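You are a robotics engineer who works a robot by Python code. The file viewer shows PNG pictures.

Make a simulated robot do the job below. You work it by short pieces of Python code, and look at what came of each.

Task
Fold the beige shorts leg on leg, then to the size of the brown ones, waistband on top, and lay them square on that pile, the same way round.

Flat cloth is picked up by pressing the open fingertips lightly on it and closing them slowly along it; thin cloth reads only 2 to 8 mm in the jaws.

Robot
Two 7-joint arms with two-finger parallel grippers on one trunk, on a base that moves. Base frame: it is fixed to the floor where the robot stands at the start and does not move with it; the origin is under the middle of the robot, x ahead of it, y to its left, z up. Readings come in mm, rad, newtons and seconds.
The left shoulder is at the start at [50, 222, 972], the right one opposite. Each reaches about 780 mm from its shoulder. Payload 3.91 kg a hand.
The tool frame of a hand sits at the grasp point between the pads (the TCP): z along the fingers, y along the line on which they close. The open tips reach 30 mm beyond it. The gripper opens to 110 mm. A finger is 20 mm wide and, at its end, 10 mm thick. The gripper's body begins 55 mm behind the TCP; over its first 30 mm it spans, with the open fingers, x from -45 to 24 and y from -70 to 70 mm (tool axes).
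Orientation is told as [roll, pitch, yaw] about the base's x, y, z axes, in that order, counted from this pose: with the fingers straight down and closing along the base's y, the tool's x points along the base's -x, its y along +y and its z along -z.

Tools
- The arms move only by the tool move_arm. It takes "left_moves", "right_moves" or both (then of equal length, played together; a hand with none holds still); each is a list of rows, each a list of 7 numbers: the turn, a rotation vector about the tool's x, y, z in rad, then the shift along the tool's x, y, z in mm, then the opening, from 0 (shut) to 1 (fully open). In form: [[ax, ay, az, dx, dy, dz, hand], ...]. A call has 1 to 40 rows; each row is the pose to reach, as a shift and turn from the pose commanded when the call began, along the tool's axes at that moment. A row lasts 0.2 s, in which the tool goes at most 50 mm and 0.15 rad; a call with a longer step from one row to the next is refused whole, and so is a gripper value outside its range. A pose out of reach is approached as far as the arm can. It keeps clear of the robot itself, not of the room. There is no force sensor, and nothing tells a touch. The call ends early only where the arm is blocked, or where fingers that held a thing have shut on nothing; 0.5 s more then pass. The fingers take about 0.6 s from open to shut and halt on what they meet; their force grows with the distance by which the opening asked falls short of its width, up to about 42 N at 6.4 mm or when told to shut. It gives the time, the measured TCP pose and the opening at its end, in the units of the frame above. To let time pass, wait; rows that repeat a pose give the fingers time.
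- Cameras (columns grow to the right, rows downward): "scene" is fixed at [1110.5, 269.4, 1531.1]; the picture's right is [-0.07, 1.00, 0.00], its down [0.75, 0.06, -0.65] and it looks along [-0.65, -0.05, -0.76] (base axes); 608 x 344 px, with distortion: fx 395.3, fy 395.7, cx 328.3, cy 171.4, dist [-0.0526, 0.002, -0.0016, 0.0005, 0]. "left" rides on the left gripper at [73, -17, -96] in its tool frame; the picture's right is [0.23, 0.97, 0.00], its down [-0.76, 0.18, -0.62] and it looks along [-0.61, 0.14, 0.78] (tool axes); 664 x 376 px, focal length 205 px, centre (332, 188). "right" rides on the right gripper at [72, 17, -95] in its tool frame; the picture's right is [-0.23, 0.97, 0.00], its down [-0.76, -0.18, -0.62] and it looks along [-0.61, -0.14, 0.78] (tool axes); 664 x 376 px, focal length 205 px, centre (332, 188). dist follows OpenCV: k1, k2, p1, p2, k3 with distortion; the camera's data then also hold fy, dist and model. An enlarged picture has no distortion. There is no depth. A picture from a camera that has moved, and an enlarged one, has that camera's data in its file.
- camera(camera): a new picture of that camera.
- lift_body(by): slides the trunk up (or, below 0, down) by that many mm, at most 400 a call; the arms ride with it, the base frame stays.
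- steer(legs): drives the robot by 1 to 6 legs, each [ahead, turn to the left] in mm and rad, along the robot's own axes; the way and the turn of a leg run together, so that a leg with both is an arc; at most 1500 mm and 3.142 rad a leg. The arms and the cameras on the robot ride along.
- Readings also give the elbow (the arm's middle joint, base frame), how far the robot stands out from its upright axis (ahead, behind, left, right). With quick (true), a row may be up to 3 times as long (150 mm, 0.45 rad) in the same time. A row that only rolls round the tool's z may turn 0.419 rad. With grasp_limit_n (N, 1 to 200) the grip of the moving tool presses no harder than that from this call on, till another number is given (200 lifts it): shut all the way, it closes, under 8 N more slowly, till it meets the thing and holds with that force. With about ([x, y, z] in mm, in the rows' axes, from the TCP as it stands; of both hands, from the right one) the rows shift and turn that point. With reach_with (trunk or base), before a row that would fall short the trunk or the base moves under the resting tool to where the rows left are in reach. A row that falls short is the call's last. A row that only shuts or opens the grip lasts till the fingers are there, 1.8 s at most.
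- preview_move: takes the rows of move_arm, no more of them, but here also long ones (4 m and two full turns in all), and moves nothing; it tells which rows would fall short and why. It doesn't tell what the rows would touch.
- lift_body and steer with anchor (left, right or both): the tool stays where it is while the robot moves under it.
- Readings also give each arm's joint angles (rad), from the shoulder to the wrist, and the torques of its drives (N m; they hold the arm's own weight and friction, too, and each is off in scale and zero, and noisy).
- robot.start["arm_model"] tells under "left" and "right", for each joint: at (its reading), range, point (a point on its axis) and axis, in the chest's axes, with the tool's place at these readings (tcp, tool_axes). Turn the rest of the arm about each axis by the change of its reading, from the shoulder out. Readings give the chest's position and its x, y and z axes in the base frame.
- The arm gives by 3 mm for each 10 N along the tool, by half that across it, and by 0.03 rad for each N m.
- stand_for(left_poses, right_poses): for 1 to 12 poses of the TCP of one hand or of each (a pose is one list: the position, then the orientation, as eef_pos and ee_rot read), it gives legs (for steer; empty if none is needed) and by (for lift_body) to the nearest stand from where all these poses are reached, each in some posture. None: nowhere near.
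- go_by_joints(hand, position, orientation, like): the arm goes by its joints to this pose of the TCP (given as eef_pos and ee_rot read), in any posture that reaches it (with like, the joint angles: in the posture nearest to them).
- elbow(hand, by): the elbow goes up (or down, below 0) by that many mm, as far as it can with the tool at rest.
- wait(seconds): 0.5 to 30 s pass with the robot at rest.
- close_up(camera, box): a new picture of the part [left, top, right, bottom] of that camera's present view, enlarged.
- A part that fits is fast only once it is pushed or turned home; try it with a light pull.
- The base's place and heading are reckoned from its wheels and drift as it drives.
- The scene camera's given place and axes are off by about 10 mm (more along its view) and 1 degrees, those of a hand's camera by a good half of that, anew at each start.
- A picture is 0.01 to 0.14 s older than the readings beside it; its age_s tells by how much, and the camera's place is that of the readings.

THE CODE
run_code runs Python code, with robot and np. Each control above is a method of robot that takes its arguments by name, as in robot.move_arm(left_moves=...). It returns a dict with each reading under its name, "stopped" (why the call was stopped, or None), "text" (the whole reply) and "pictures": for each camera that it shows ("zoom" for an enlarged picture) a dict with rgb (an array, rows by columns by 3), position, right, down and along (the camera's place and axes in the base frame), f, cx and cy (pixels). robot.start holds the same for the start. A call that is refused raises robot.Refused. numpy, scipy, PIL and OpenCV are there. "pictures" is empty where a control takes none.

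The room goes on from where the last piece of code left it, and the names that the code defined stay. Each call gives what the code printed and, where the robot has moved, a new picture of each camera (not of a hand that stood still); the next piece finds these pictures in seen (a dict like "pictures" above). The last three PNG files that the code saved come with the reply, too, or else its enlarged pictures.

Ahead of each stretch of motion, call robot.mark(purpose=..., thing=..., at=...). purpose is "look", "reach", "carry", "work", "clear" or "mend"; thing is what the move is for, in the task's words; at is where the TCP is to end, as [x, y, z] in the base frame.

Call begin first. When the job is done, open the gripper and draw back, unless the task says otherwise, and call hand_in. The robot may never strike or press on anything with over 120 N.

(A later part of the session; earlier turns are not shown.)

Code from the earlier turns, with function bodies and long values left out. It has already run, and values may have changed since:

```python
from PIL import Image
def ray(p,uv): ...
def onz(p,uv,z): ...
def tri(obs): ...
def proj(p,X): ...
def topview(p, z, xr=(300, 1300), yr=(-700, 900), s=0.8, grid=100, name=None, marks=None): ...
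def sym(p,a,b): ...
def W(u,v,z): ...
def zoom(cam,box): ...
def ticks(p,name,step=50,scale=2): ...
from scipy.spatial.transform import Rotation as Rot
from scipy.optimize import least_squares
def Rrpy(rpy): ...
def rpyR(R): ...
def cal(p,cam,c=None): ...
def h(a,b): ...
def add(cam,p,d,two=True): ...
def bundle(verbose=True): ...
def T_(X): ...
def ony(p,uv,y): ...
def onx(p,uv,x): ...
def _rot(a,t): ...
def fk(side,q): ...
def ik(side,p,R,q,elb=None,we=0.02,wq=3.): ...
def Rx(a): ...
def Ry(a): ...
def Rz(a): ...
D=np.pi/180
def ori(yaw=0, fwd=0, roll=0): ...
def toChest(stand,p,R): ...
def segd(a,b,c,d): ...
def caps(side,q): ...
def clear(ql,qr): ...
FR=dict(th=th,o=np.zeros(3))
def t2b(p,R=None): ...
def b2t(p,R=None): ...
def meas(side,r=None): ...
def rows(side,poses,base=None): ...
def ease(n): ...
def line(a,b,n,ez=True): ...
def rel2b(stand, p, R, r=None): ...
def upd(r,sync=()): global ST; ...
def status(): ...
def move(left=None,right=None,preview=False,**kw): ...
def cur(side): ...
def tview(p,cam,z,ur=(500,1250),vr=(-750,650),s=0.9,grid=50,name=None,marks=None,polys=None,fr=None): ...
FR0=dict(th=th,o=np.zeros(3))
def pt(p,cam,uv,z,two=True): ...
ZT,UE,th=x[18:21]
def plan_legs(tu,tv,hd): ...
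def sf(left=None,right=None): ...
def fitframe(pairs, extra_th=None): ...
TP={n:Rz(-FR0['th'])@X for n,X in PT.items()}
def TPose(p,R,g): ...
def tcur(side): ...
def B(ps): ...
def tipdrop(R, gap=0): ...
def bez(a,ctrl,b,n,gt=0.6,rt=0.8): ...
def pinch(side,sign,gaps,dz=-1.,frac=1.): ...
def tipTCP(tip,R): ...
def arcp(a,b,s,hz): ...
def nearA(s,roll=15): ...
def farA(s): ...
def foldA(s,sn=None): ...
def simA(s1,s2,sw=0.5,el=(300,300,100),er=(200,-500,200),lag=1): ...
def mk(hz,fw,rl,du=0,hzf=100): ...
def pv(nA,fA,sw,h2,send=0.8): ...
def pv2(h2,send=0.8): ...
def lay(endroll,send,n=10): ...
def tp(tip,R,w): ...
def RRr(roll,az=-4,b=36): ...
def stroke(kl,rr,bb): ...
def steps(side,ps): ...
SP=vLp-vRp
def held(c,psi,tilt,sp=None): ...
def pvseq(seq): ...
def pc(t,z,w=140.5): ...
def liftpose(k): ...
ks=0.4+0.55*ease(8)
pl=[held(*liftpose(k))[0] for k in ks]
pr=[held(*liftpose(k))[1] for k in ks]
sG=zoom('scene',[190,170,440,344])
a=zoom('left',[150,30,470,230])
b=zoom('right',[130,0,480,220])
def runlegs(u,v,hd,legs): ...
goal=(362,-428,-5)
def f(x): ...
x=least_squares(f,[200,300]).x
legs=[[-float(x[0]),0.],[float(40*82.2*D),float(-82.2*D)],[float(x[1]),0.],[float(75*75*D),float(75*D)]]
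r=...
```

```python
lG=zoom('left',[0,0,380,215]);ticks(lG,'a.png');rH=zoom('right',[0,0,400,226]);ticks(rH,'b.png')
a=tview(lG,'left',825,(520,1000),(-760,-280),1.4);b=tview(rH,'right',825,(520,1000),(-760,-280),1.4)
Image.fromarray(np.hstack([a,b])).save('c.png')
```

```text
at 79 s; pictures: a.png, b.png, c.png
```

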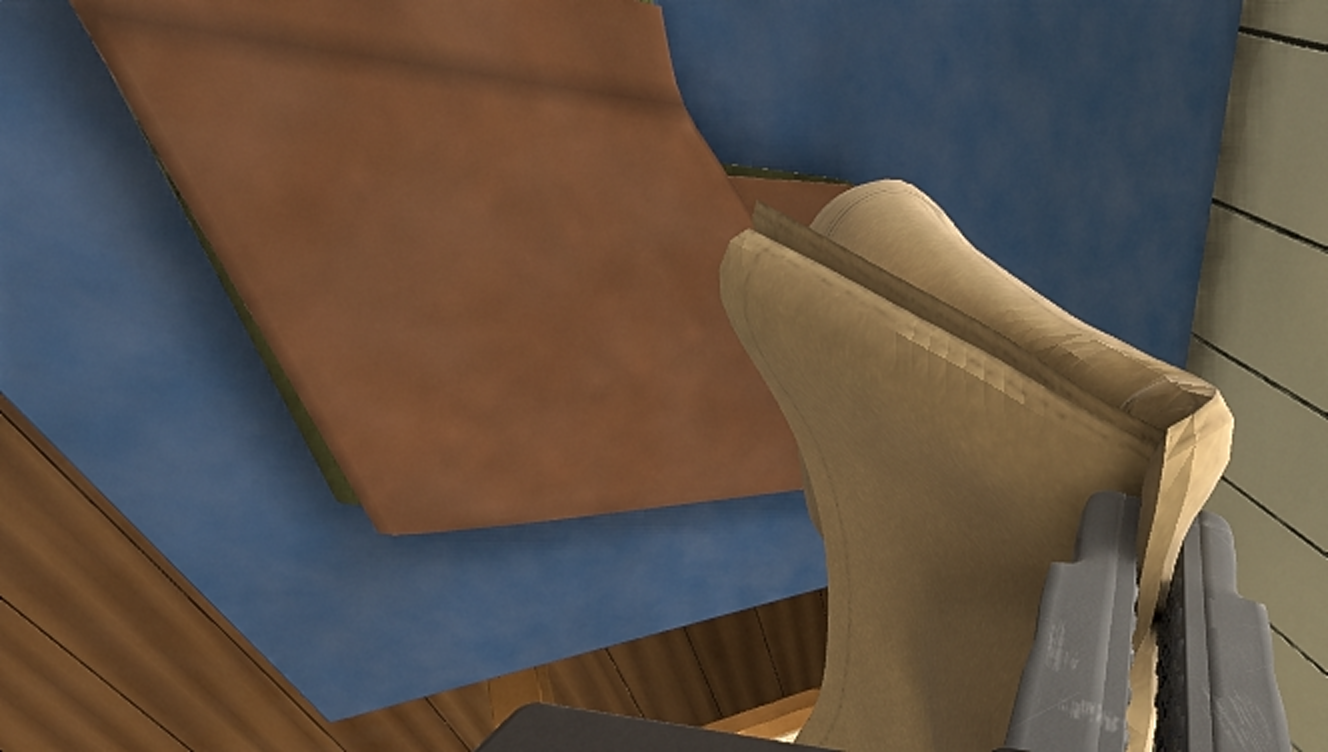

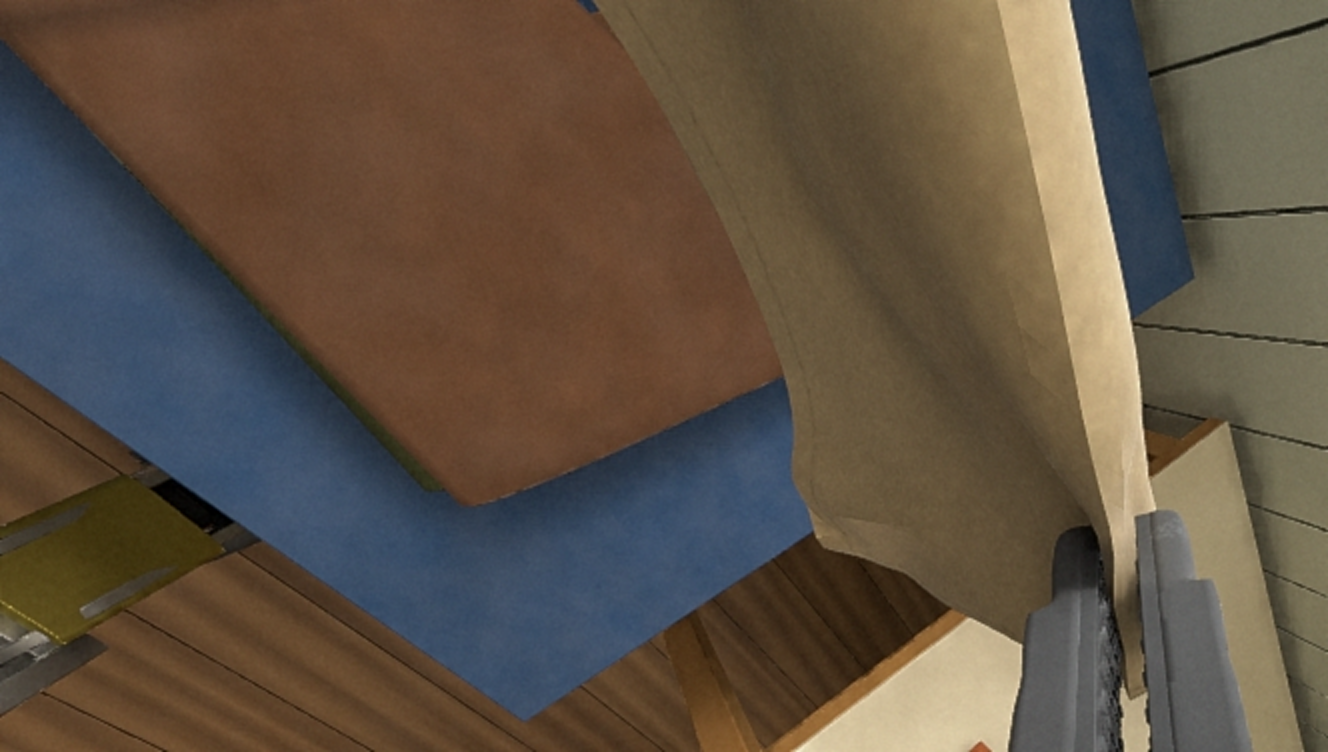

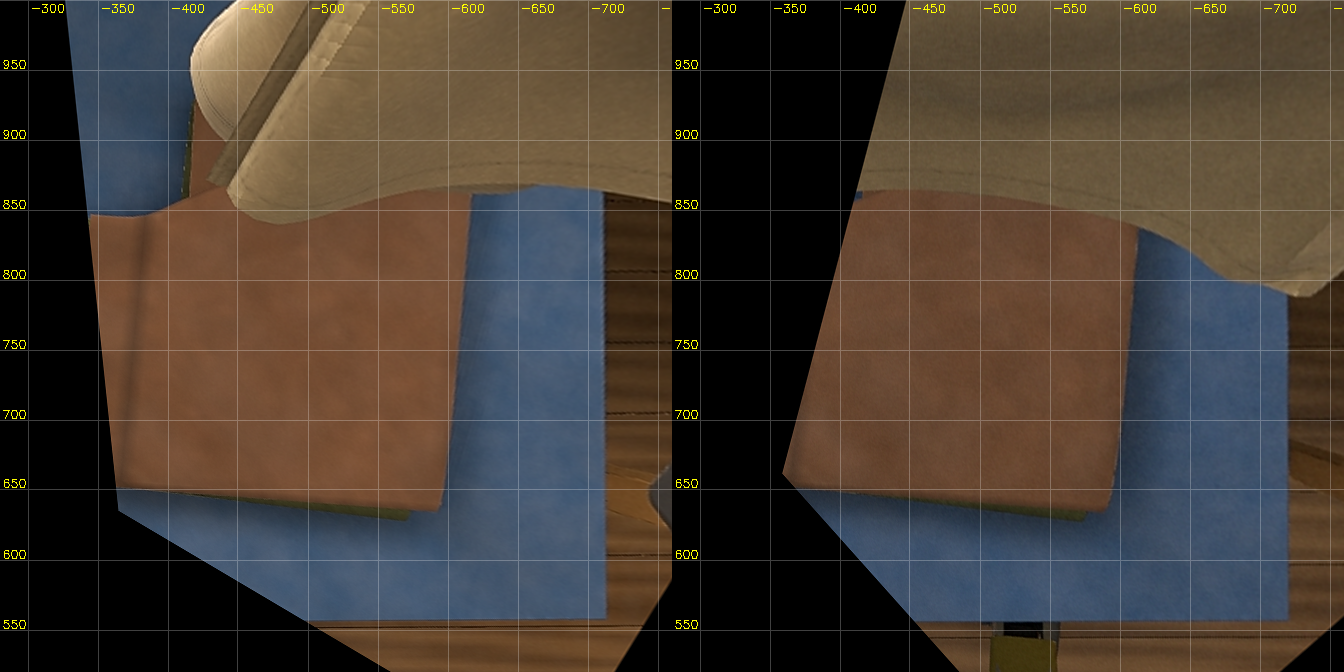

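```python
cl=cal(lG,'left');cr=cal(rH,'right')
X1,e=tri([(cl,h(388,534)),(cr,h(468,505))]);print('bFn',b2t(X1),e)
X2,e=tri([(cl,h(333,721)),(cr,h(526,720))]);print('corner',b2t(X2),e,b2t(onz(cl,h(333,721),ZT)),b2t(onz(cr,h(526,720),ZT)))
a,b=onz(cl,h(0,393),ZT),onz(cl,h(333,721),ZT);d=a-b;t1=np.arctan2(d[1],d[0])-np.pi/2;print(b2t(a),b2t(b))
a,b=onz(cr,h(0,356),ZT),onz(cr,h(526,720),ZT);d=a-b;t2=np.arctan2(d[1],d[0])-np.pi/2;print(b2t(a),b2t(b))
print(t1,t2,FR['th'])
FRn,f=fitframe([(onz(cl,h(662,6),824.4),TP['bWf']),(onz(cl,h(388,534),827),TP['bFn']),(onz(cr,h(468,505),827),TP['bFn'])],(t1+t2)/2);print(FRn,f)
FR.update(FRn);status()
PSI=84.8;Pw=np.array([655.,-331,0]);e2=Rz((PSI-90)*D)@[1,0,0];e1=Rz((PSI-90)*D)@[0,-1,0]
WC=36+SP/2
def pc(t,z,w=None): return Pw+e1*t+e2*(WC if w is None else w)+[0,0,z]
def tw(X): X=np.asarray(X)-Pw;return np.array([X@e1,X@e2,X[2]])
print('brown fold corners',tw(TP['bFn']),tw([912,-630,826]),'waist far',tw(TP['bWf']))
def curheld():
    (a,Ra,_),(b,Rb,_)=tcur('left'),tcur('right');ta=a+30*Ra[:,2];tb=b+30*Rb[:,2];d=ta-tb
    return (ta+tb)/2,np.arctan2(d[1],d[0])/D-90,np.arccos(-Ra[2,2])/D,np.linalg.norm(d)
print(curheld())
def turnpath(n,T0,Z0,tl):
    c0,p0,t0,_=curheld();out=[]
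    P=[c0,c0+[-10,70,-25],pc(T0+10,Z0+70),pc(T0,Z0)]
    for k in ease(n):
        Q=P
        while len(Q)>1: Q=[Q[i]*(1-k)+Q[i+1]*k for i in range(len(Q)-1)]
        out.append((Q[0],p0+(PSI-p0)*k,t0+(tl-t0)*k))
    return out
LAY=[(-55,1046,43),(-32,1033,42),(-8,1022,40),(14,1012,39),(38,1002,37),(62,993,36),(84,985,34),(106,975,33),(128,963,31),(150,947,29),(171,929,28),(190,909,26),(206,890,25),(219,874,24),(228,863,23)]
for T0,Z0,tl in[(-75,1068,44),(-60,1070,44)]:
    seq=turnpath(17,T0,Z0,tl)+[(pc(t,z),PSI,tl_) for t,z,tl_ in LAY]+[(pc(240,850),PSI,22)]
    pl=[held(*a)[0] for a in seq];pr=[held(*a)[1] for a in seq]
    print(steps('left',pl),steps('right',pr),move(B(pl),B(pr),preview=True)[:400])
```

```text
bFn [ 639.791 -587.698  836.405] [0.6, 0.6]
corner [ 551.74  -728.128  805.668] [0.4, 0.4] [ 549.664 -733.186  799.082] [ 548.966 -730.858  799.082]
[ 546.124 -508.154  799.082] [ 549.664 -733.186  799.082]
[ 546.791 -451.183  799.082] [ 548.966 -730.858  799.082]
0.3013534769498576 0.29340256358903605 0.28562451280364815
{'th': np.float64(0.2972045336696644), 'o': array([-9.683, -8.34 ,  0.   ])} [-0.106 -0.027 -1.     1.551  1.107 -1.524 -0.069]
left tab [ 818.7 -390.  1281.6] err [0. 0. 0.] rot 0.0 grip 6.5 q [ 2.38  0.42 -1.52  1.52  1.71 -1.67 -0.48] elb [ 633. -120. 1313.]
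right tab [ 793.8 -594.5 1281.9] err [0. 0. 0.] rot 0.0 grip 6.8 q [ 2.54  0.56 -1.73  1.6  -1.31  1.59 -0.53] elb [ 528. -802. 1324.]
base [ 364.5 -421.8    0. ] -5.3 chest z 1109.3 t 76.1
brown fold corners [265.068   3.352 827.862] [274.477 283.041 826.   ] waist far [  2.992 193.041 824.353]
(array([ 824.569, -494.463, 1258.115]), np.float64(-6.981180561957856), np.float64(38.21643046970413), np.float64(205.82225728565496))
(np.float64(29.2), np.float64(0.118)) (np.float64(31.8), np.float64(0.118)) every row is in reach
(np.float64(27.1), np.float64(0.118)) (np.float64(30.3), np.float64(0.118)) every row is in reach
at 79 s; pictures: scene
```

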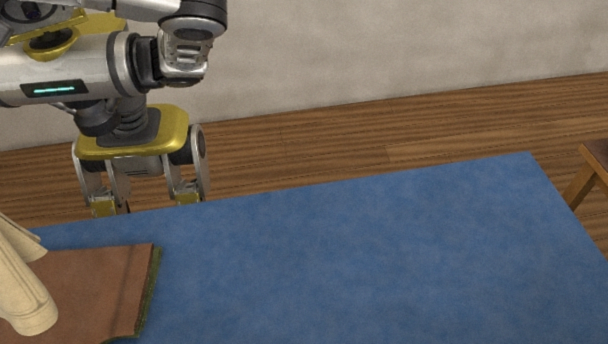

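```python
seq=turnpath(17,-75,1068,44)
pl=[held(*a)[0] for a in seq];pr=[held(*a)[1] for a in seq]
robot.mark(purpose='carry',thing='beige shorts',at=[float(a) for a in t2b(held(pc(238,852),PSI,22)[0][0])])
r=move(B(pl),B(pr));status()
sH=zoom('scene',[0,130,300,344]);ticks(sH,'c.png')
```

```text
left tab [ 696.1 -280.1 1089.6] err [0.2 0.3 0. ] rot 0.006 grip 6.5 q [ 2.51  0.29 -2.11  2.02  2.17 -1.86  1.3 ] elb [ 618. -152. 1337.]
right tab [ 901.2 -298.1 1089.5] err [-1.   0.7 -0.1] rot 0.004 grip 6.5 q [ 1.73 -0.11 -1.38  0.8  -1.1   1.19 -2.26] elb [ 684. -622. 1160.]
base [ 364.5 -421.8    0. ] -5.3 chest z 1109.0 t 82.8
at 83 s; pictures: scene, right, left, c.png
```

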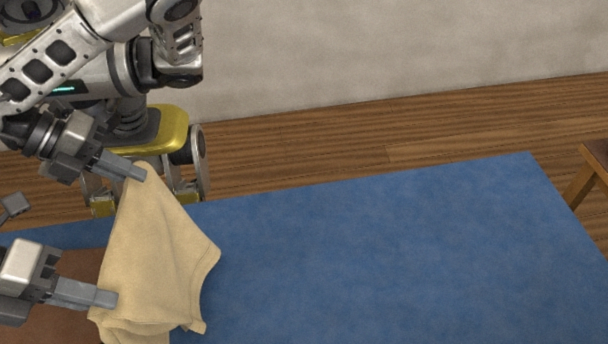

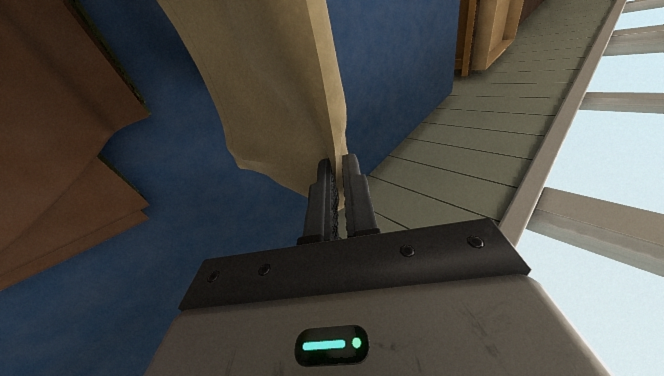

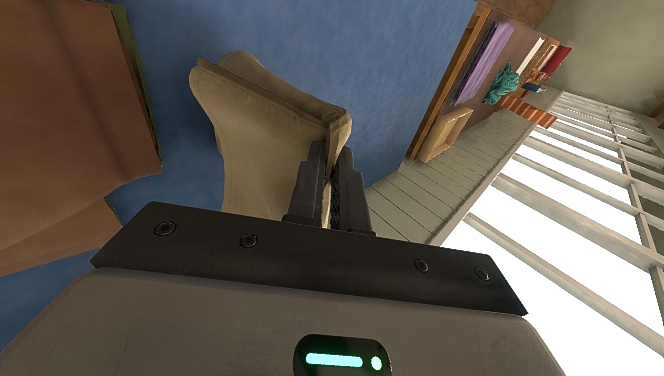

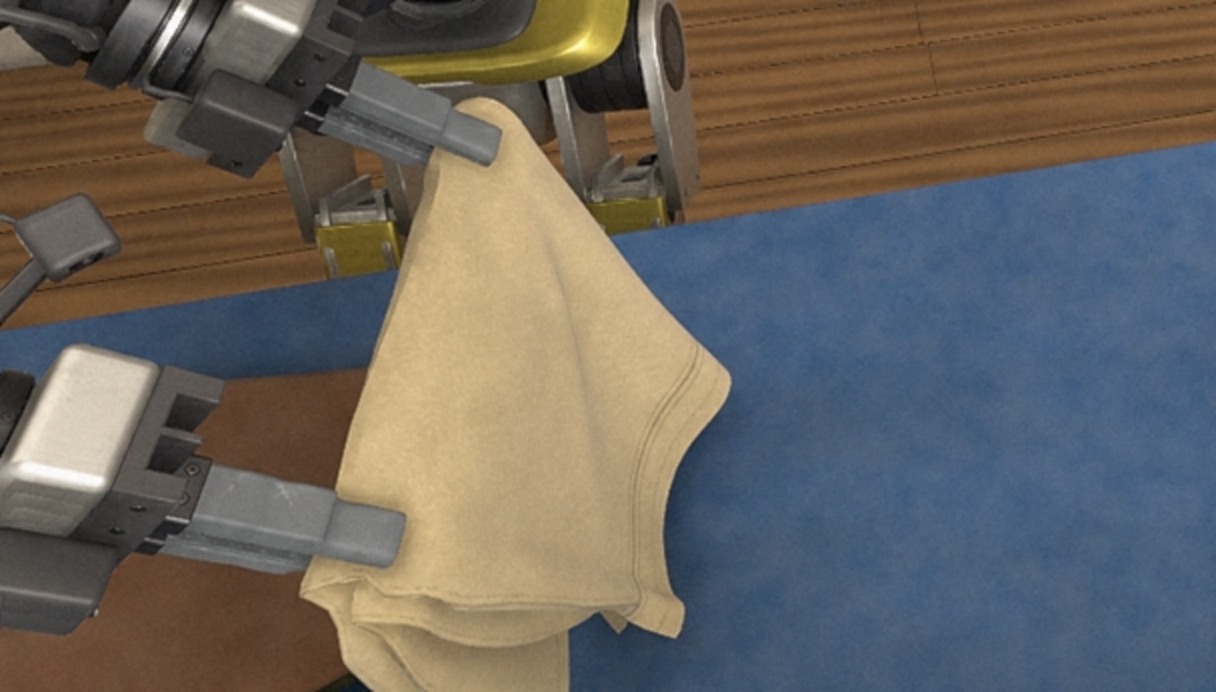

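```python
def camT(p,cam):
    q=cal(p,cam);fr=FR0 if cam=='scene' else FR;M=Rz(-fr['th']);q['position']=M@(q['position']-fr['o'])
    for k in('right','down','along'): q[k]=M@q[k]
    return q
cs=camT(sH,'scene')
for s_ in('left','right'):
    p,R=b2t(*meas(s_));print(s_,[ (proj(cs,p+R@[a*9.4,11,30])*2+.5).round() for a in(-1,1)])
lH=zoom('left',[0,0,400,226]);ticks(lH,'a.png');rI=zoom('right',[0,0,400,226]);ticks(rI,'b.png')
a=tview(lH,'left',824,(600,1000),(-620,-240),1.6);b=tview(rI,'right',824,(600,1000),(-620,-240),1.6)
Image.fromarray(np.hstack([a,b])).save('c.png')
```

```text
left [array([497., 158.]), array([505., 130.])]
right [array([394., 557.]), array([406., 511.])]
at 84 s; pictures: a.png, b.png, c.png
```

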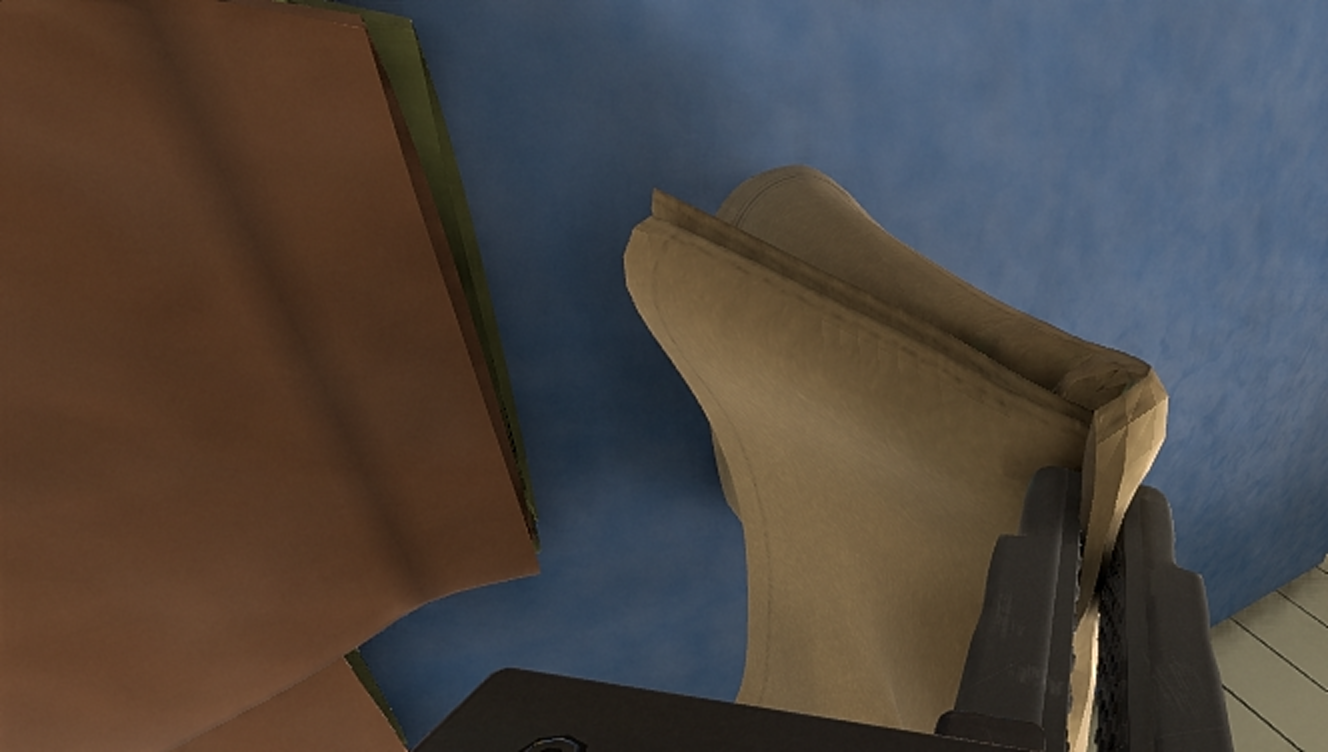

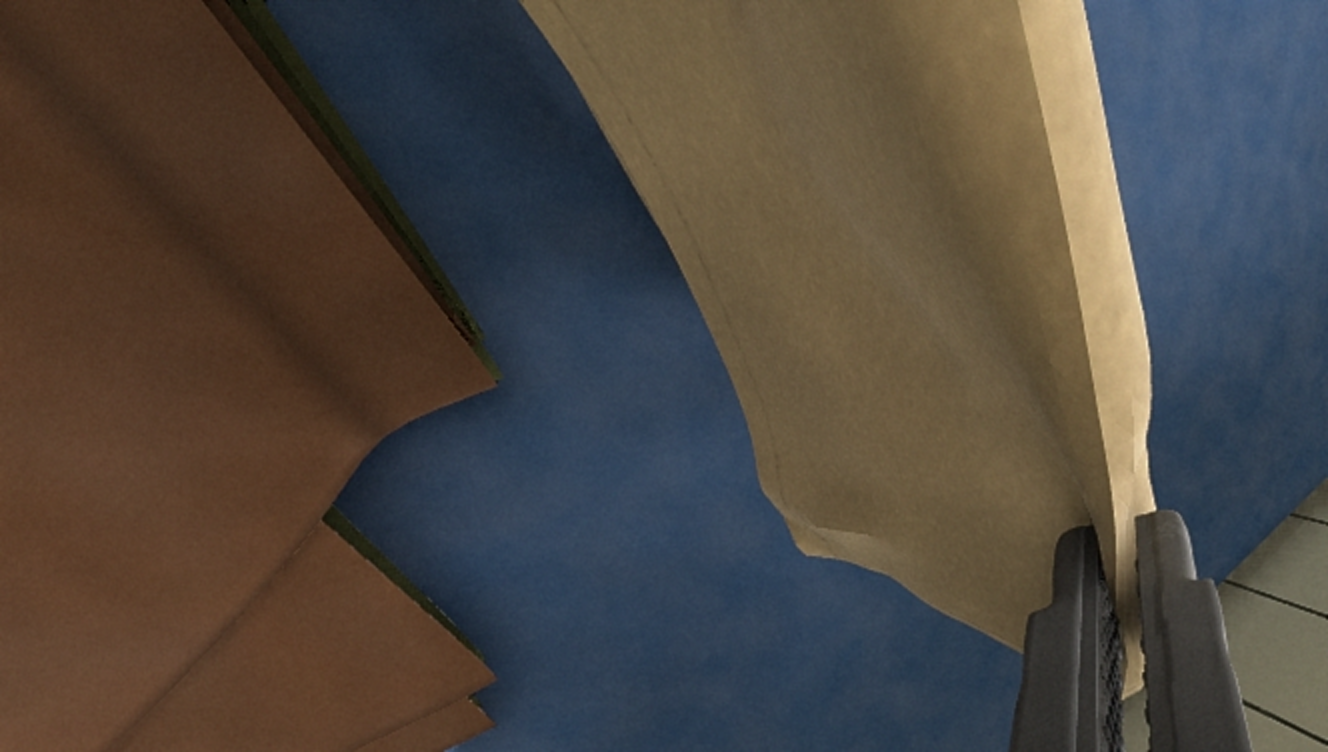

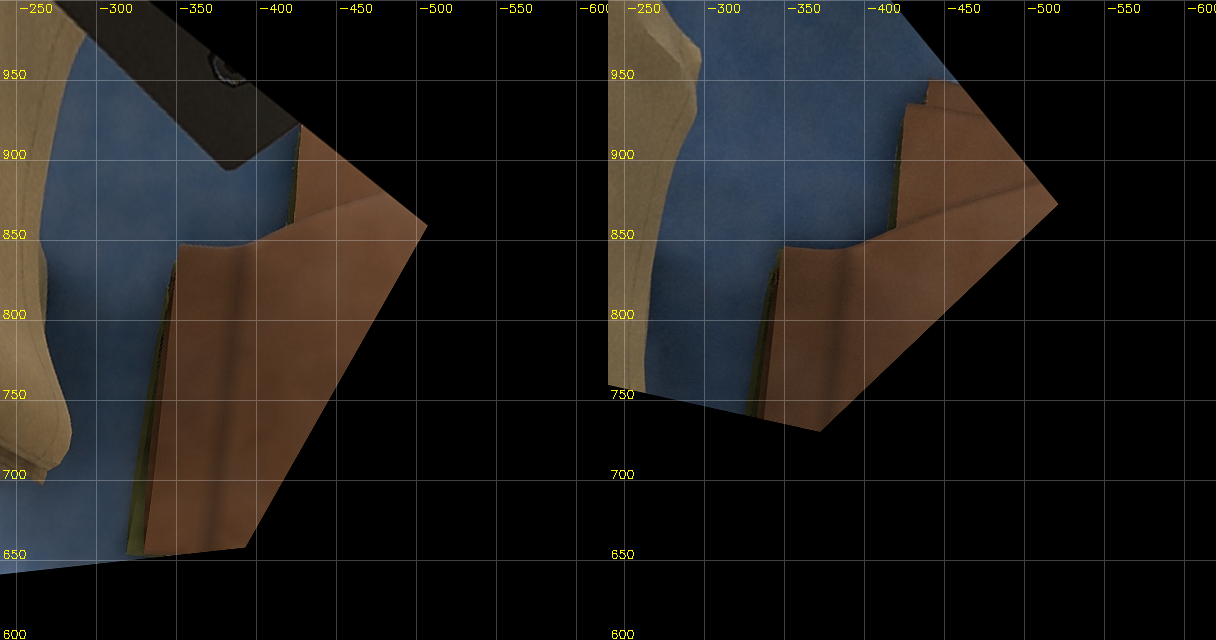

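```python
seq=[(pc(-68,1058),PSI,44)]+[(pc(t,z),PSI,tl_) for t,z,tl_ in LAY[:9]]
pl=[held(*a)[0] for a in seq];pr=[held(*a)[1] for a in seq]
print(move(B(pl),B(pr),preview=True))
r=move(B(pl),B(pr));status()
sH=zoom('scene',[0,170,260,344]);ticks(sH,'c.png');lH=zoom('left',[100,0,520,238]);ticks(lH,'a.png');rI=zoom('right',[100,0,520,238]);ticks(rI,'b.png')
```

```text
every row is in reach
left tab [ 677.6 -476.7  988.2] err [-0.4  0.3 -0.5] rot 0.005 grip 6.5 q [ 2.22 -0.24 -2.    1.58  2.24 -1.63  1.51] elb [ 657. -314. 1274.]
right tab [ 883.2 -496.2  988. ] err [-0.7 -0.5 -0.7] rot 0.004 grip 6.5 q [ 1.64  0.44 -1.53  1.32 -1.17  1.23 -2.31] elb [ 657. -782. 1128.]
base [ 364.5 -421.8    0. ] -5.3 chest z 1109.1 t 86.5
at 87 s; pictures: scene, right, left, c.png, a.png, b.png
```

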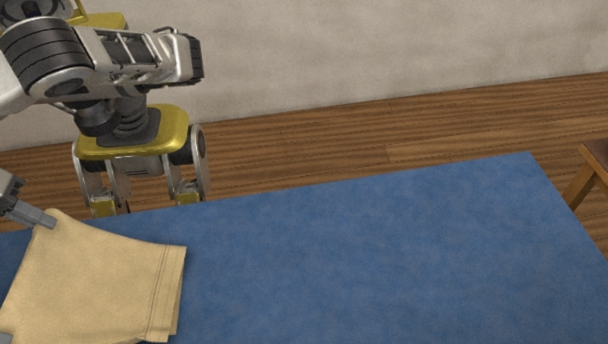

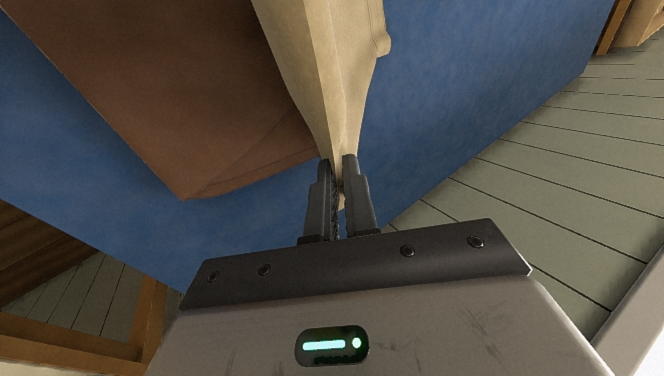

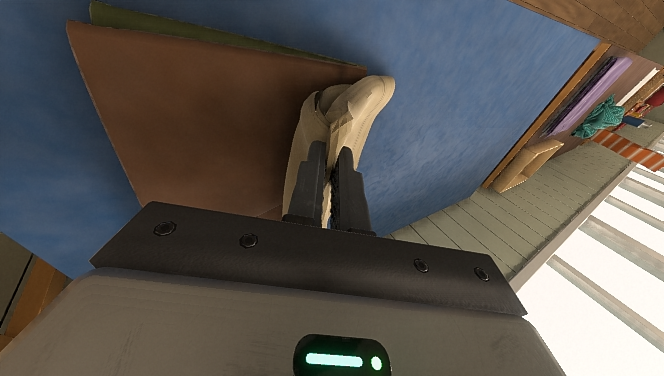

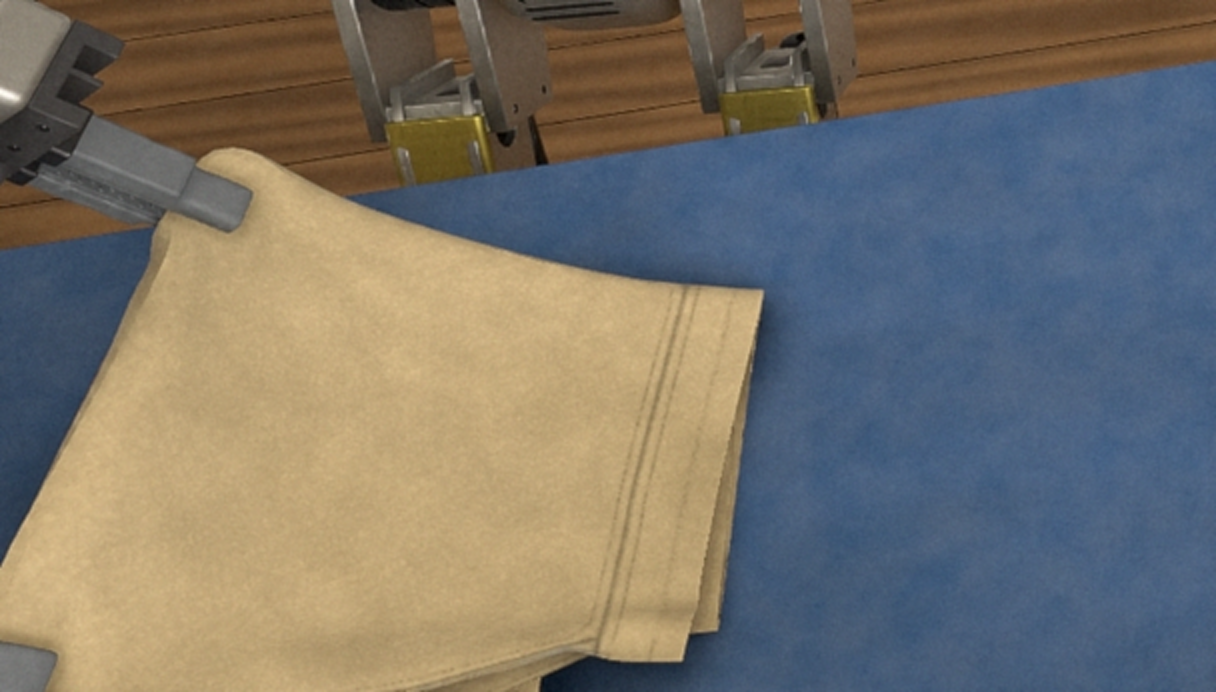

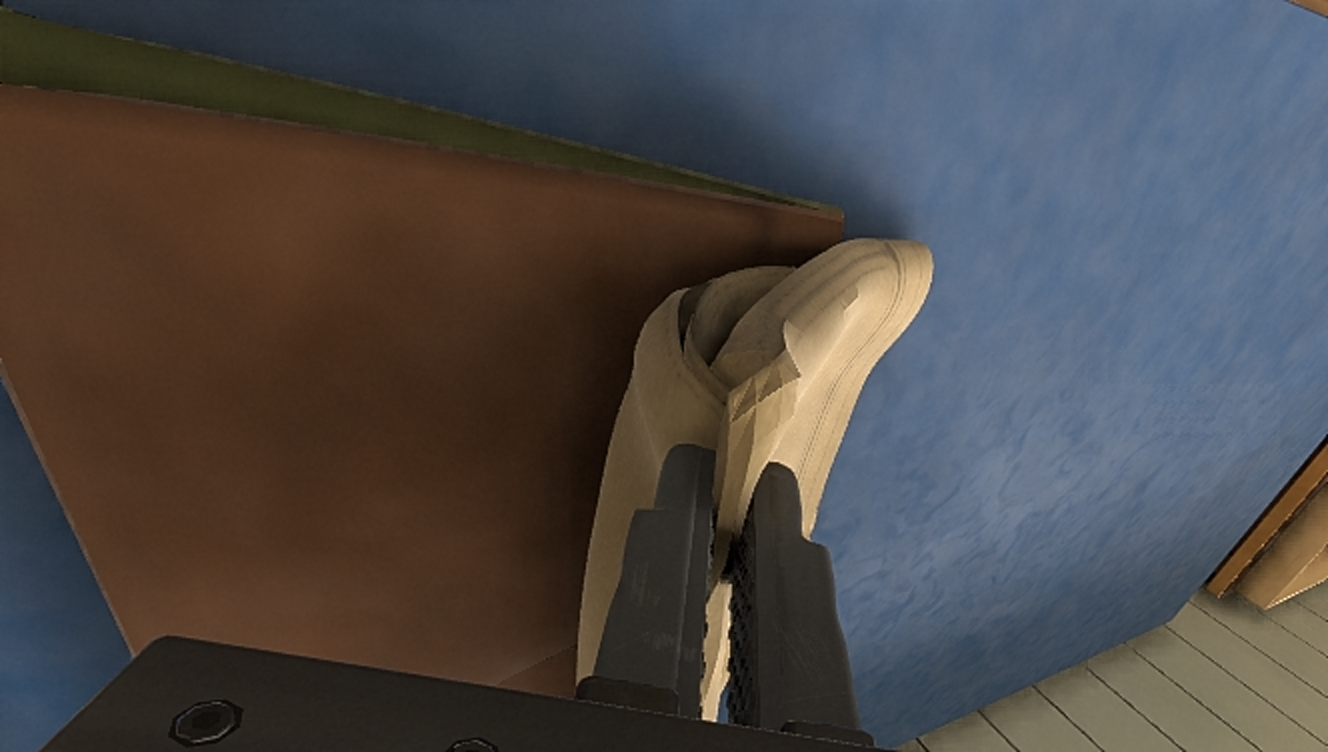

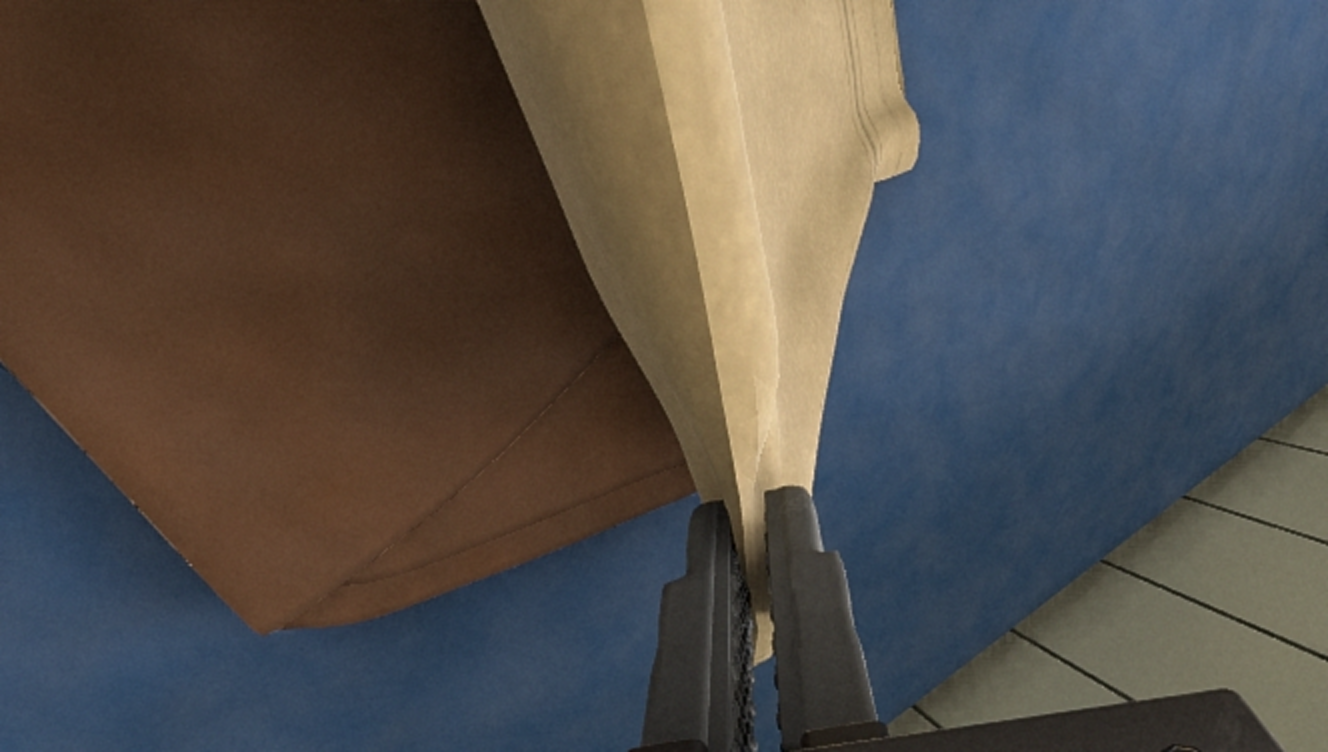

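```python
cs=camT(sH,'scene');cl=camT(lH,'left');cr=camT(rI,'right')
X,e=tri([(cs,h(763,291)),(cl,h(928,246))]);print('near waist corner',tw(X).round(),e)
X,e=tri([(cs,h(683,661)),(cr,h(915,168))]);print('far waist corner',tw(X).round(),e)
for z in(820,835): print(z,tw(onz(cs,h(763,291),z)).round(),tw(onz(cs,h(718,630),z)).round(),tw(onz(cs,h(683,661),z)).round(),'hem',tw(onz(cs,h(541,680),z)).round())
print('brown',tw(onz(cl,h(843,212),822)).round(),tw(onz(cr,h(262,633),826)).round())
L6=robot.camera(camera='left')['pictures']['left'];print(tw(onz(camT(L6,'left'),(66,23),827)).round())
```

```text
near waist corner [-69.   8. 812.] [0.1, 0.1]
far waist corner [-60. 209. 819.] [0.5, 0.5]
820 [-72.  14. 820.] [-75. 198. 820.] [-61. 210. 820.] hem [  3. 212. 820.]
835 [-77.  23. 835.] [-80. 203. 835.] [-66. 216. 835.] hem [ -3. 217. 835.]
brown [ -2.  -1. 822.] [269. 272. 826.]
[265.   4. 827.]
at 87 s; pictures: none, as the robot has not moved
```

```python
pts=[(142,952,30),(160,938,29),(178,922,27),(195,905,26),(210,888,25),(222,873,24),(231,862,23),(237,855,22),(240,852,22)]
seq=[(pc(t,z,WC-3*min(1,(i+1)/3)),PSI,tl_) for i,(t,z,tl_) in enumerate(pts)]
pl=[held(*a)[0] for a in seq];pr=[held(*a)[1] for a in seq]
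print(move(B(pl),B(pr),preview=True))
r=move(B(pl),B(pr));status()
sH=zoom('scene',[0,200,220,344]);ticks(sH,'c.png');lH=zoom('left',[180,20,664,294]);ticks(lH,'a.png');rI=zoom('right',[150,0,634,274]);ticks(rI,'b.png')
```

```text
every row is in reach
left tab [ 664.9 -582.6  880.2] err [-0.6  1.5  0.4] rot 0.009 grip 6.5 q [ 1.33 -0.41 -1.52  1.21  1.32 -2.01  1.62] elb [ 676. -366. 1046.]
right tab [ 870.4 -602.3  880.2] err [-1.   0.4  0.4] rot 0.006 grip 6.2 q [ 1.51  0.64 -1.65  1.39 -1.29  1.2  -2.48] elb [ 625. -832. 1091.]
base [ 364.5 -421.8    0. ] -5.3 chest z 1108.7 t 89.1
at 89 s; pictures: scene, right, left, c.png, a.png, b.png
```

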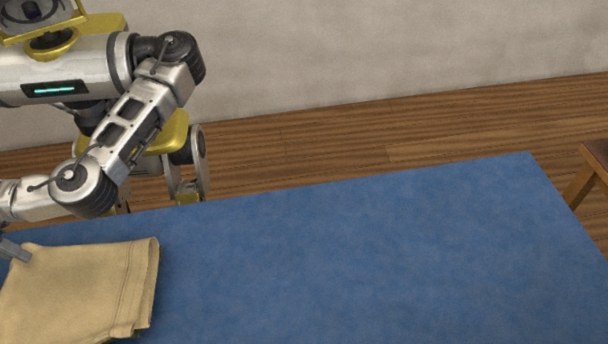

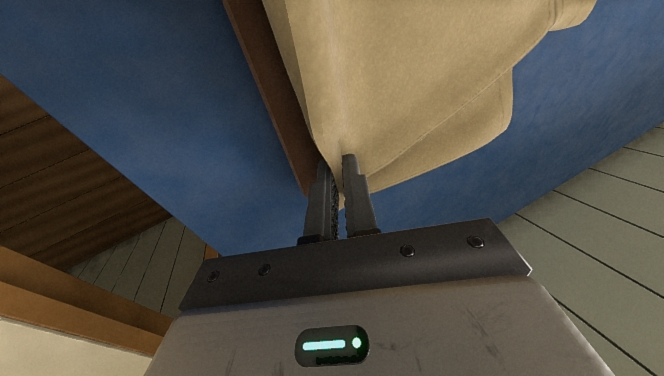

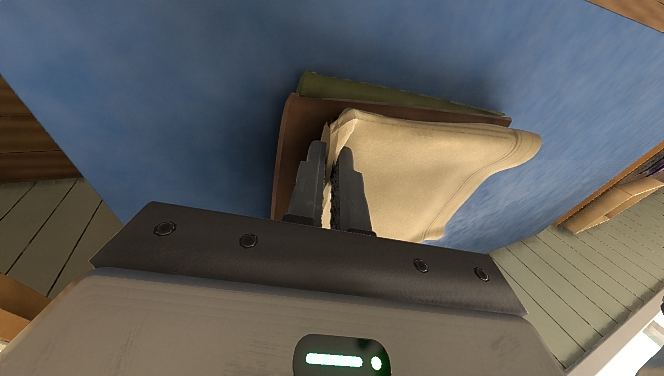

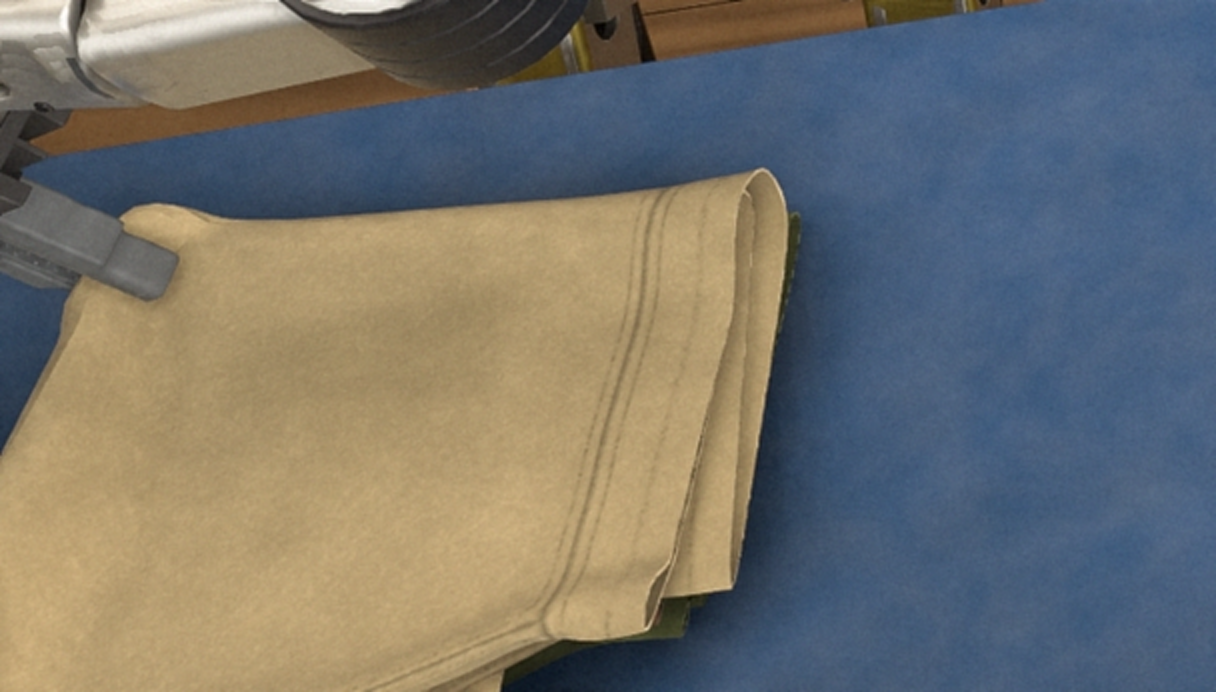

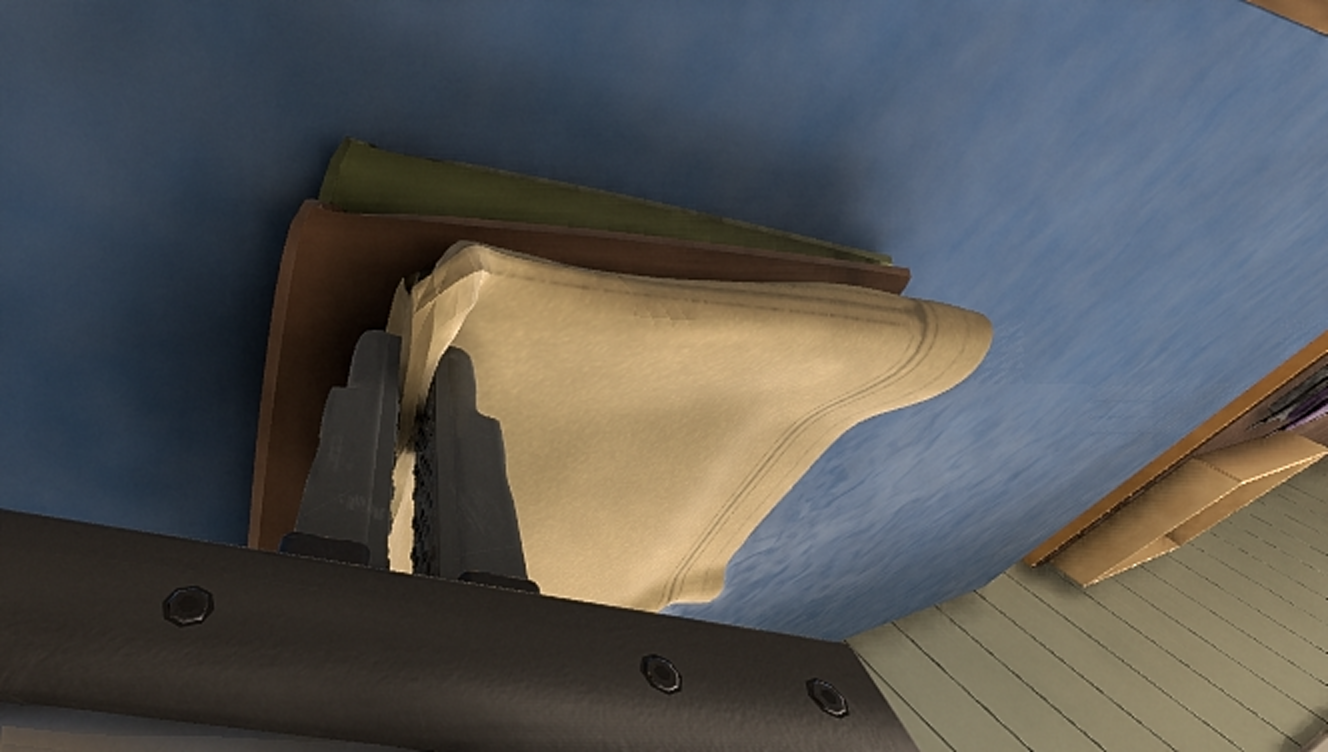

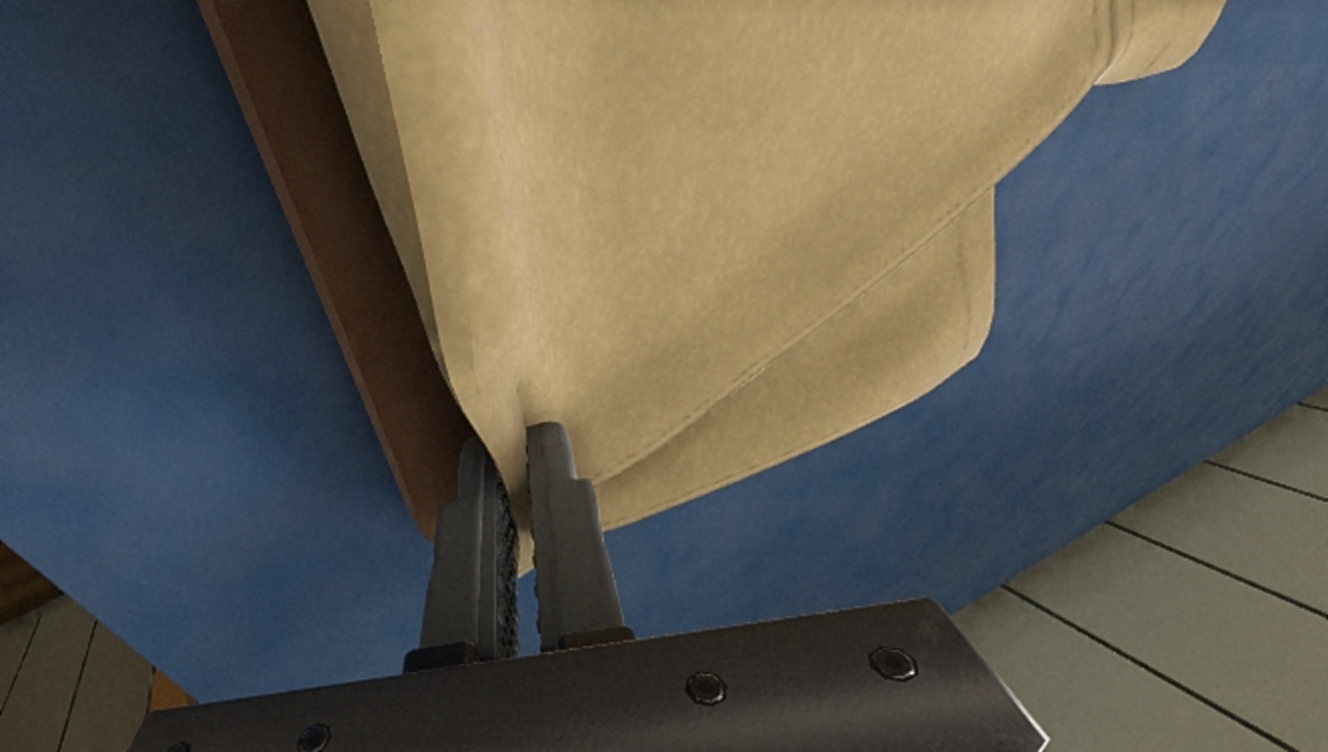

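```python
cs=camT(sH,'scene');cl=camT(lH,'left');cr=camT(rI,'right')
X,e=tri([(cs,h(763,170)),(cl,h(990,322))]);print('near waist top',tw(X).round(),e)
X,e=tri([(cs,h(650,628)),(cr,h(1182,66))]);print('far waist top',tw(X).round(),e)
X,e=tri([(cs,h(553,638)),(cr,h(1096,84))]);print('far waist low',tw(X).round(),e)
for z in(825,832): print(z,'lower layer corner',tw(onz(cs,h(736,588),z)).round(),'near lower',tw(onz(cs,h(787,215),z)).round(),'hem',tw(onz(cs,h(503,675),z)).round(),tw(onz(cr,h(995,186),z)).round(),'hem corner',tw(onz(cr,h(978,355),z)).round())
print('brown: near waist',tw(onz(cl,h(910,272),822)).round(),'near fold',tw(onz(cl,h(305,203),826)).round(),'fold edge',tw(onz(cr,h(197,0),826)).round(),tw(onz(cr,h(425,535),826)).round())
print('brown hem corners',tw([936,-426,822]).round(),tw([952,-441,820]).round())
X,e=tri([(cs,h(165,205)),(cl,h(470,245))]);print('near fold corner',tw(X).round(),e)
for s_ in('left','right'):
    p,R=b2t(*meas(s_));print(s_,tw(p+30*R[:,2]).round())
```

```text
near waist top [-15.   6. 855.] [0.3, 0.3]
far waist top [ -7. 204. 849.] [0.0, 0.0]
far waist low [ 30. 201. 847.] [1.3, 1.3]
825 lower layer corner [-26. 182. 825.] near lower [-16.  12. 825.] hem [ 57. 207. 825.] [ 28. 230. 825.] hem corner [  8. 304. 825.]
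832 lower layer corner [-29. 185. 832.] near lower [-19.  16. 832.] hem [ 53. 209. 832.] [ 39. 226. 832.] hem corner [ 20. 298. 832.]
brown: near waist [ -4.   0. 822.] near fold [263.   2. 826.] fold edge [271. 131. 826.] [270. 270. 826.]
brown hem corners [ 69. 288. 822.] [ 83. 306. 820.]
near fold corner [239.  -2. 862.] [3.2, 3.2]
left [238.  33. 852.]
right [239. 239. 852.]
at 89 s; pictures: none, as the robot has not moved
```

```python
def heldw(c,tilt,w): return [(p,R,w/110) for p,R,_ in held(c,PSI,tilt)]
W0=WC-3.5
rowsE=[(244,851,19,0),(249,850,15,0),(253,850,12,0),(256,851,10,18),(262,853,8,40),(267,858,6,62),(269,870,5,80),(268,892,4,95),(262,925,3,110)]
pl=[heldw(pc(t,z,W0),tl,w)[0] for t,z,tl,w in rowsE];pr=[heldw(pc(t,z,W0),tl,w)[1] for t,z,tl,w in rowsE]
def after(side,ps,tgt,ctrl,n):
    a=ps[-1];out=[];rv=Rot.from_matrix(a[1].T@tgt[1]).as_rotvec()
    for k in np.sin(np.linspace(0,np.pi/2,n+1)[1:]):
        p=(1-k)**2*a[0]+2*k*(1-k)*np.array(ctrl)+k*k*tgt[0];out.append((p,a[1]@Rot.from_rotvec(rv*k).as_matrix(),1.))
    return ps+out
endL=(np.array([640,-400,1070.]),ori(-5,0));endR=(np.array([715,-680,1070.]),ori(-5,0))
pl2=after('left',pl,endL,pl[-1][0]+[0,25,90],9);pr2=after('right',pr,endR,pr[-1][0]+[-10,-15,90],9)
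print(steps('left',pl2),steps('right',pr2),move(B(pl2),B(pr2),preview=True))
```

```text
(np.float64(34.7), np.float64(0.07)) (np.float64(33.7), np.float64(0.07)) every row is in reach
at 89 s; pictures: scene
```

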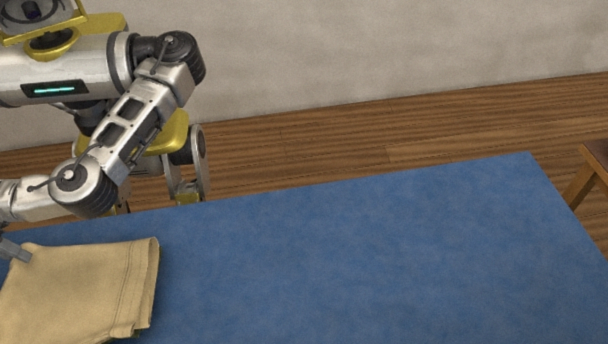

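```python
rowsE=[(244,851,19,0),(249,850,15,0),(252,850,13,0),(254,850,11,0),(256,851,10,18),(262,853,8,40),(267,858,6,62),(269,870,5,80),(268,892,4,95),(262,925,3,110)]
pl=[heldw(pc(t,z,W0),tl,w)[0] for t,z,tl,w in rowsE];pr=[heldw(pc(t,z,W0),tl,w)[1] for t,z,tl,w in rowsE]
print(move(B(pl),B(pr),preview=True))
robot.mark(purpose='clear',thing='beige shorts',at=[float(a) for a in t2b(pl[-1][0])])
r=move(B(pl),B(pr));status()
sH=zoom('scene',[0,200,220,344]);ticks(sH,'c.png');lH=zoom('left',[180,0,664,274]);ticks(lH,'a.png');rI=zoom('right',[150,0,634,274]);ticks(rI,'b.png')
```

```text
every row is in reach
left tab [ 663.2 -596.   954.8] err [-0.4  0.3 -0.2] rot 0.005 grip 109.8 q [ 1.58 -0.25 -1.46  1.46  1.58 -1.73  1.7 ] elb [ 707. -323. 1115.]
right tab [ 868.8 -614.8  955. ] err [-0.9  0.1  0. ] rot 0.004 grip 110.0 q [ 1.74  0.53 -1.73  1.37 -1.37  1.5  -2.32] elb [ 641. -804. 1152.]
base [ 364.5 -421.8    0. ] -5.3 chest z 1108.6 t 91.6
at 92 s; pictures: scene, right, left, c.png, a.png, b.png
```

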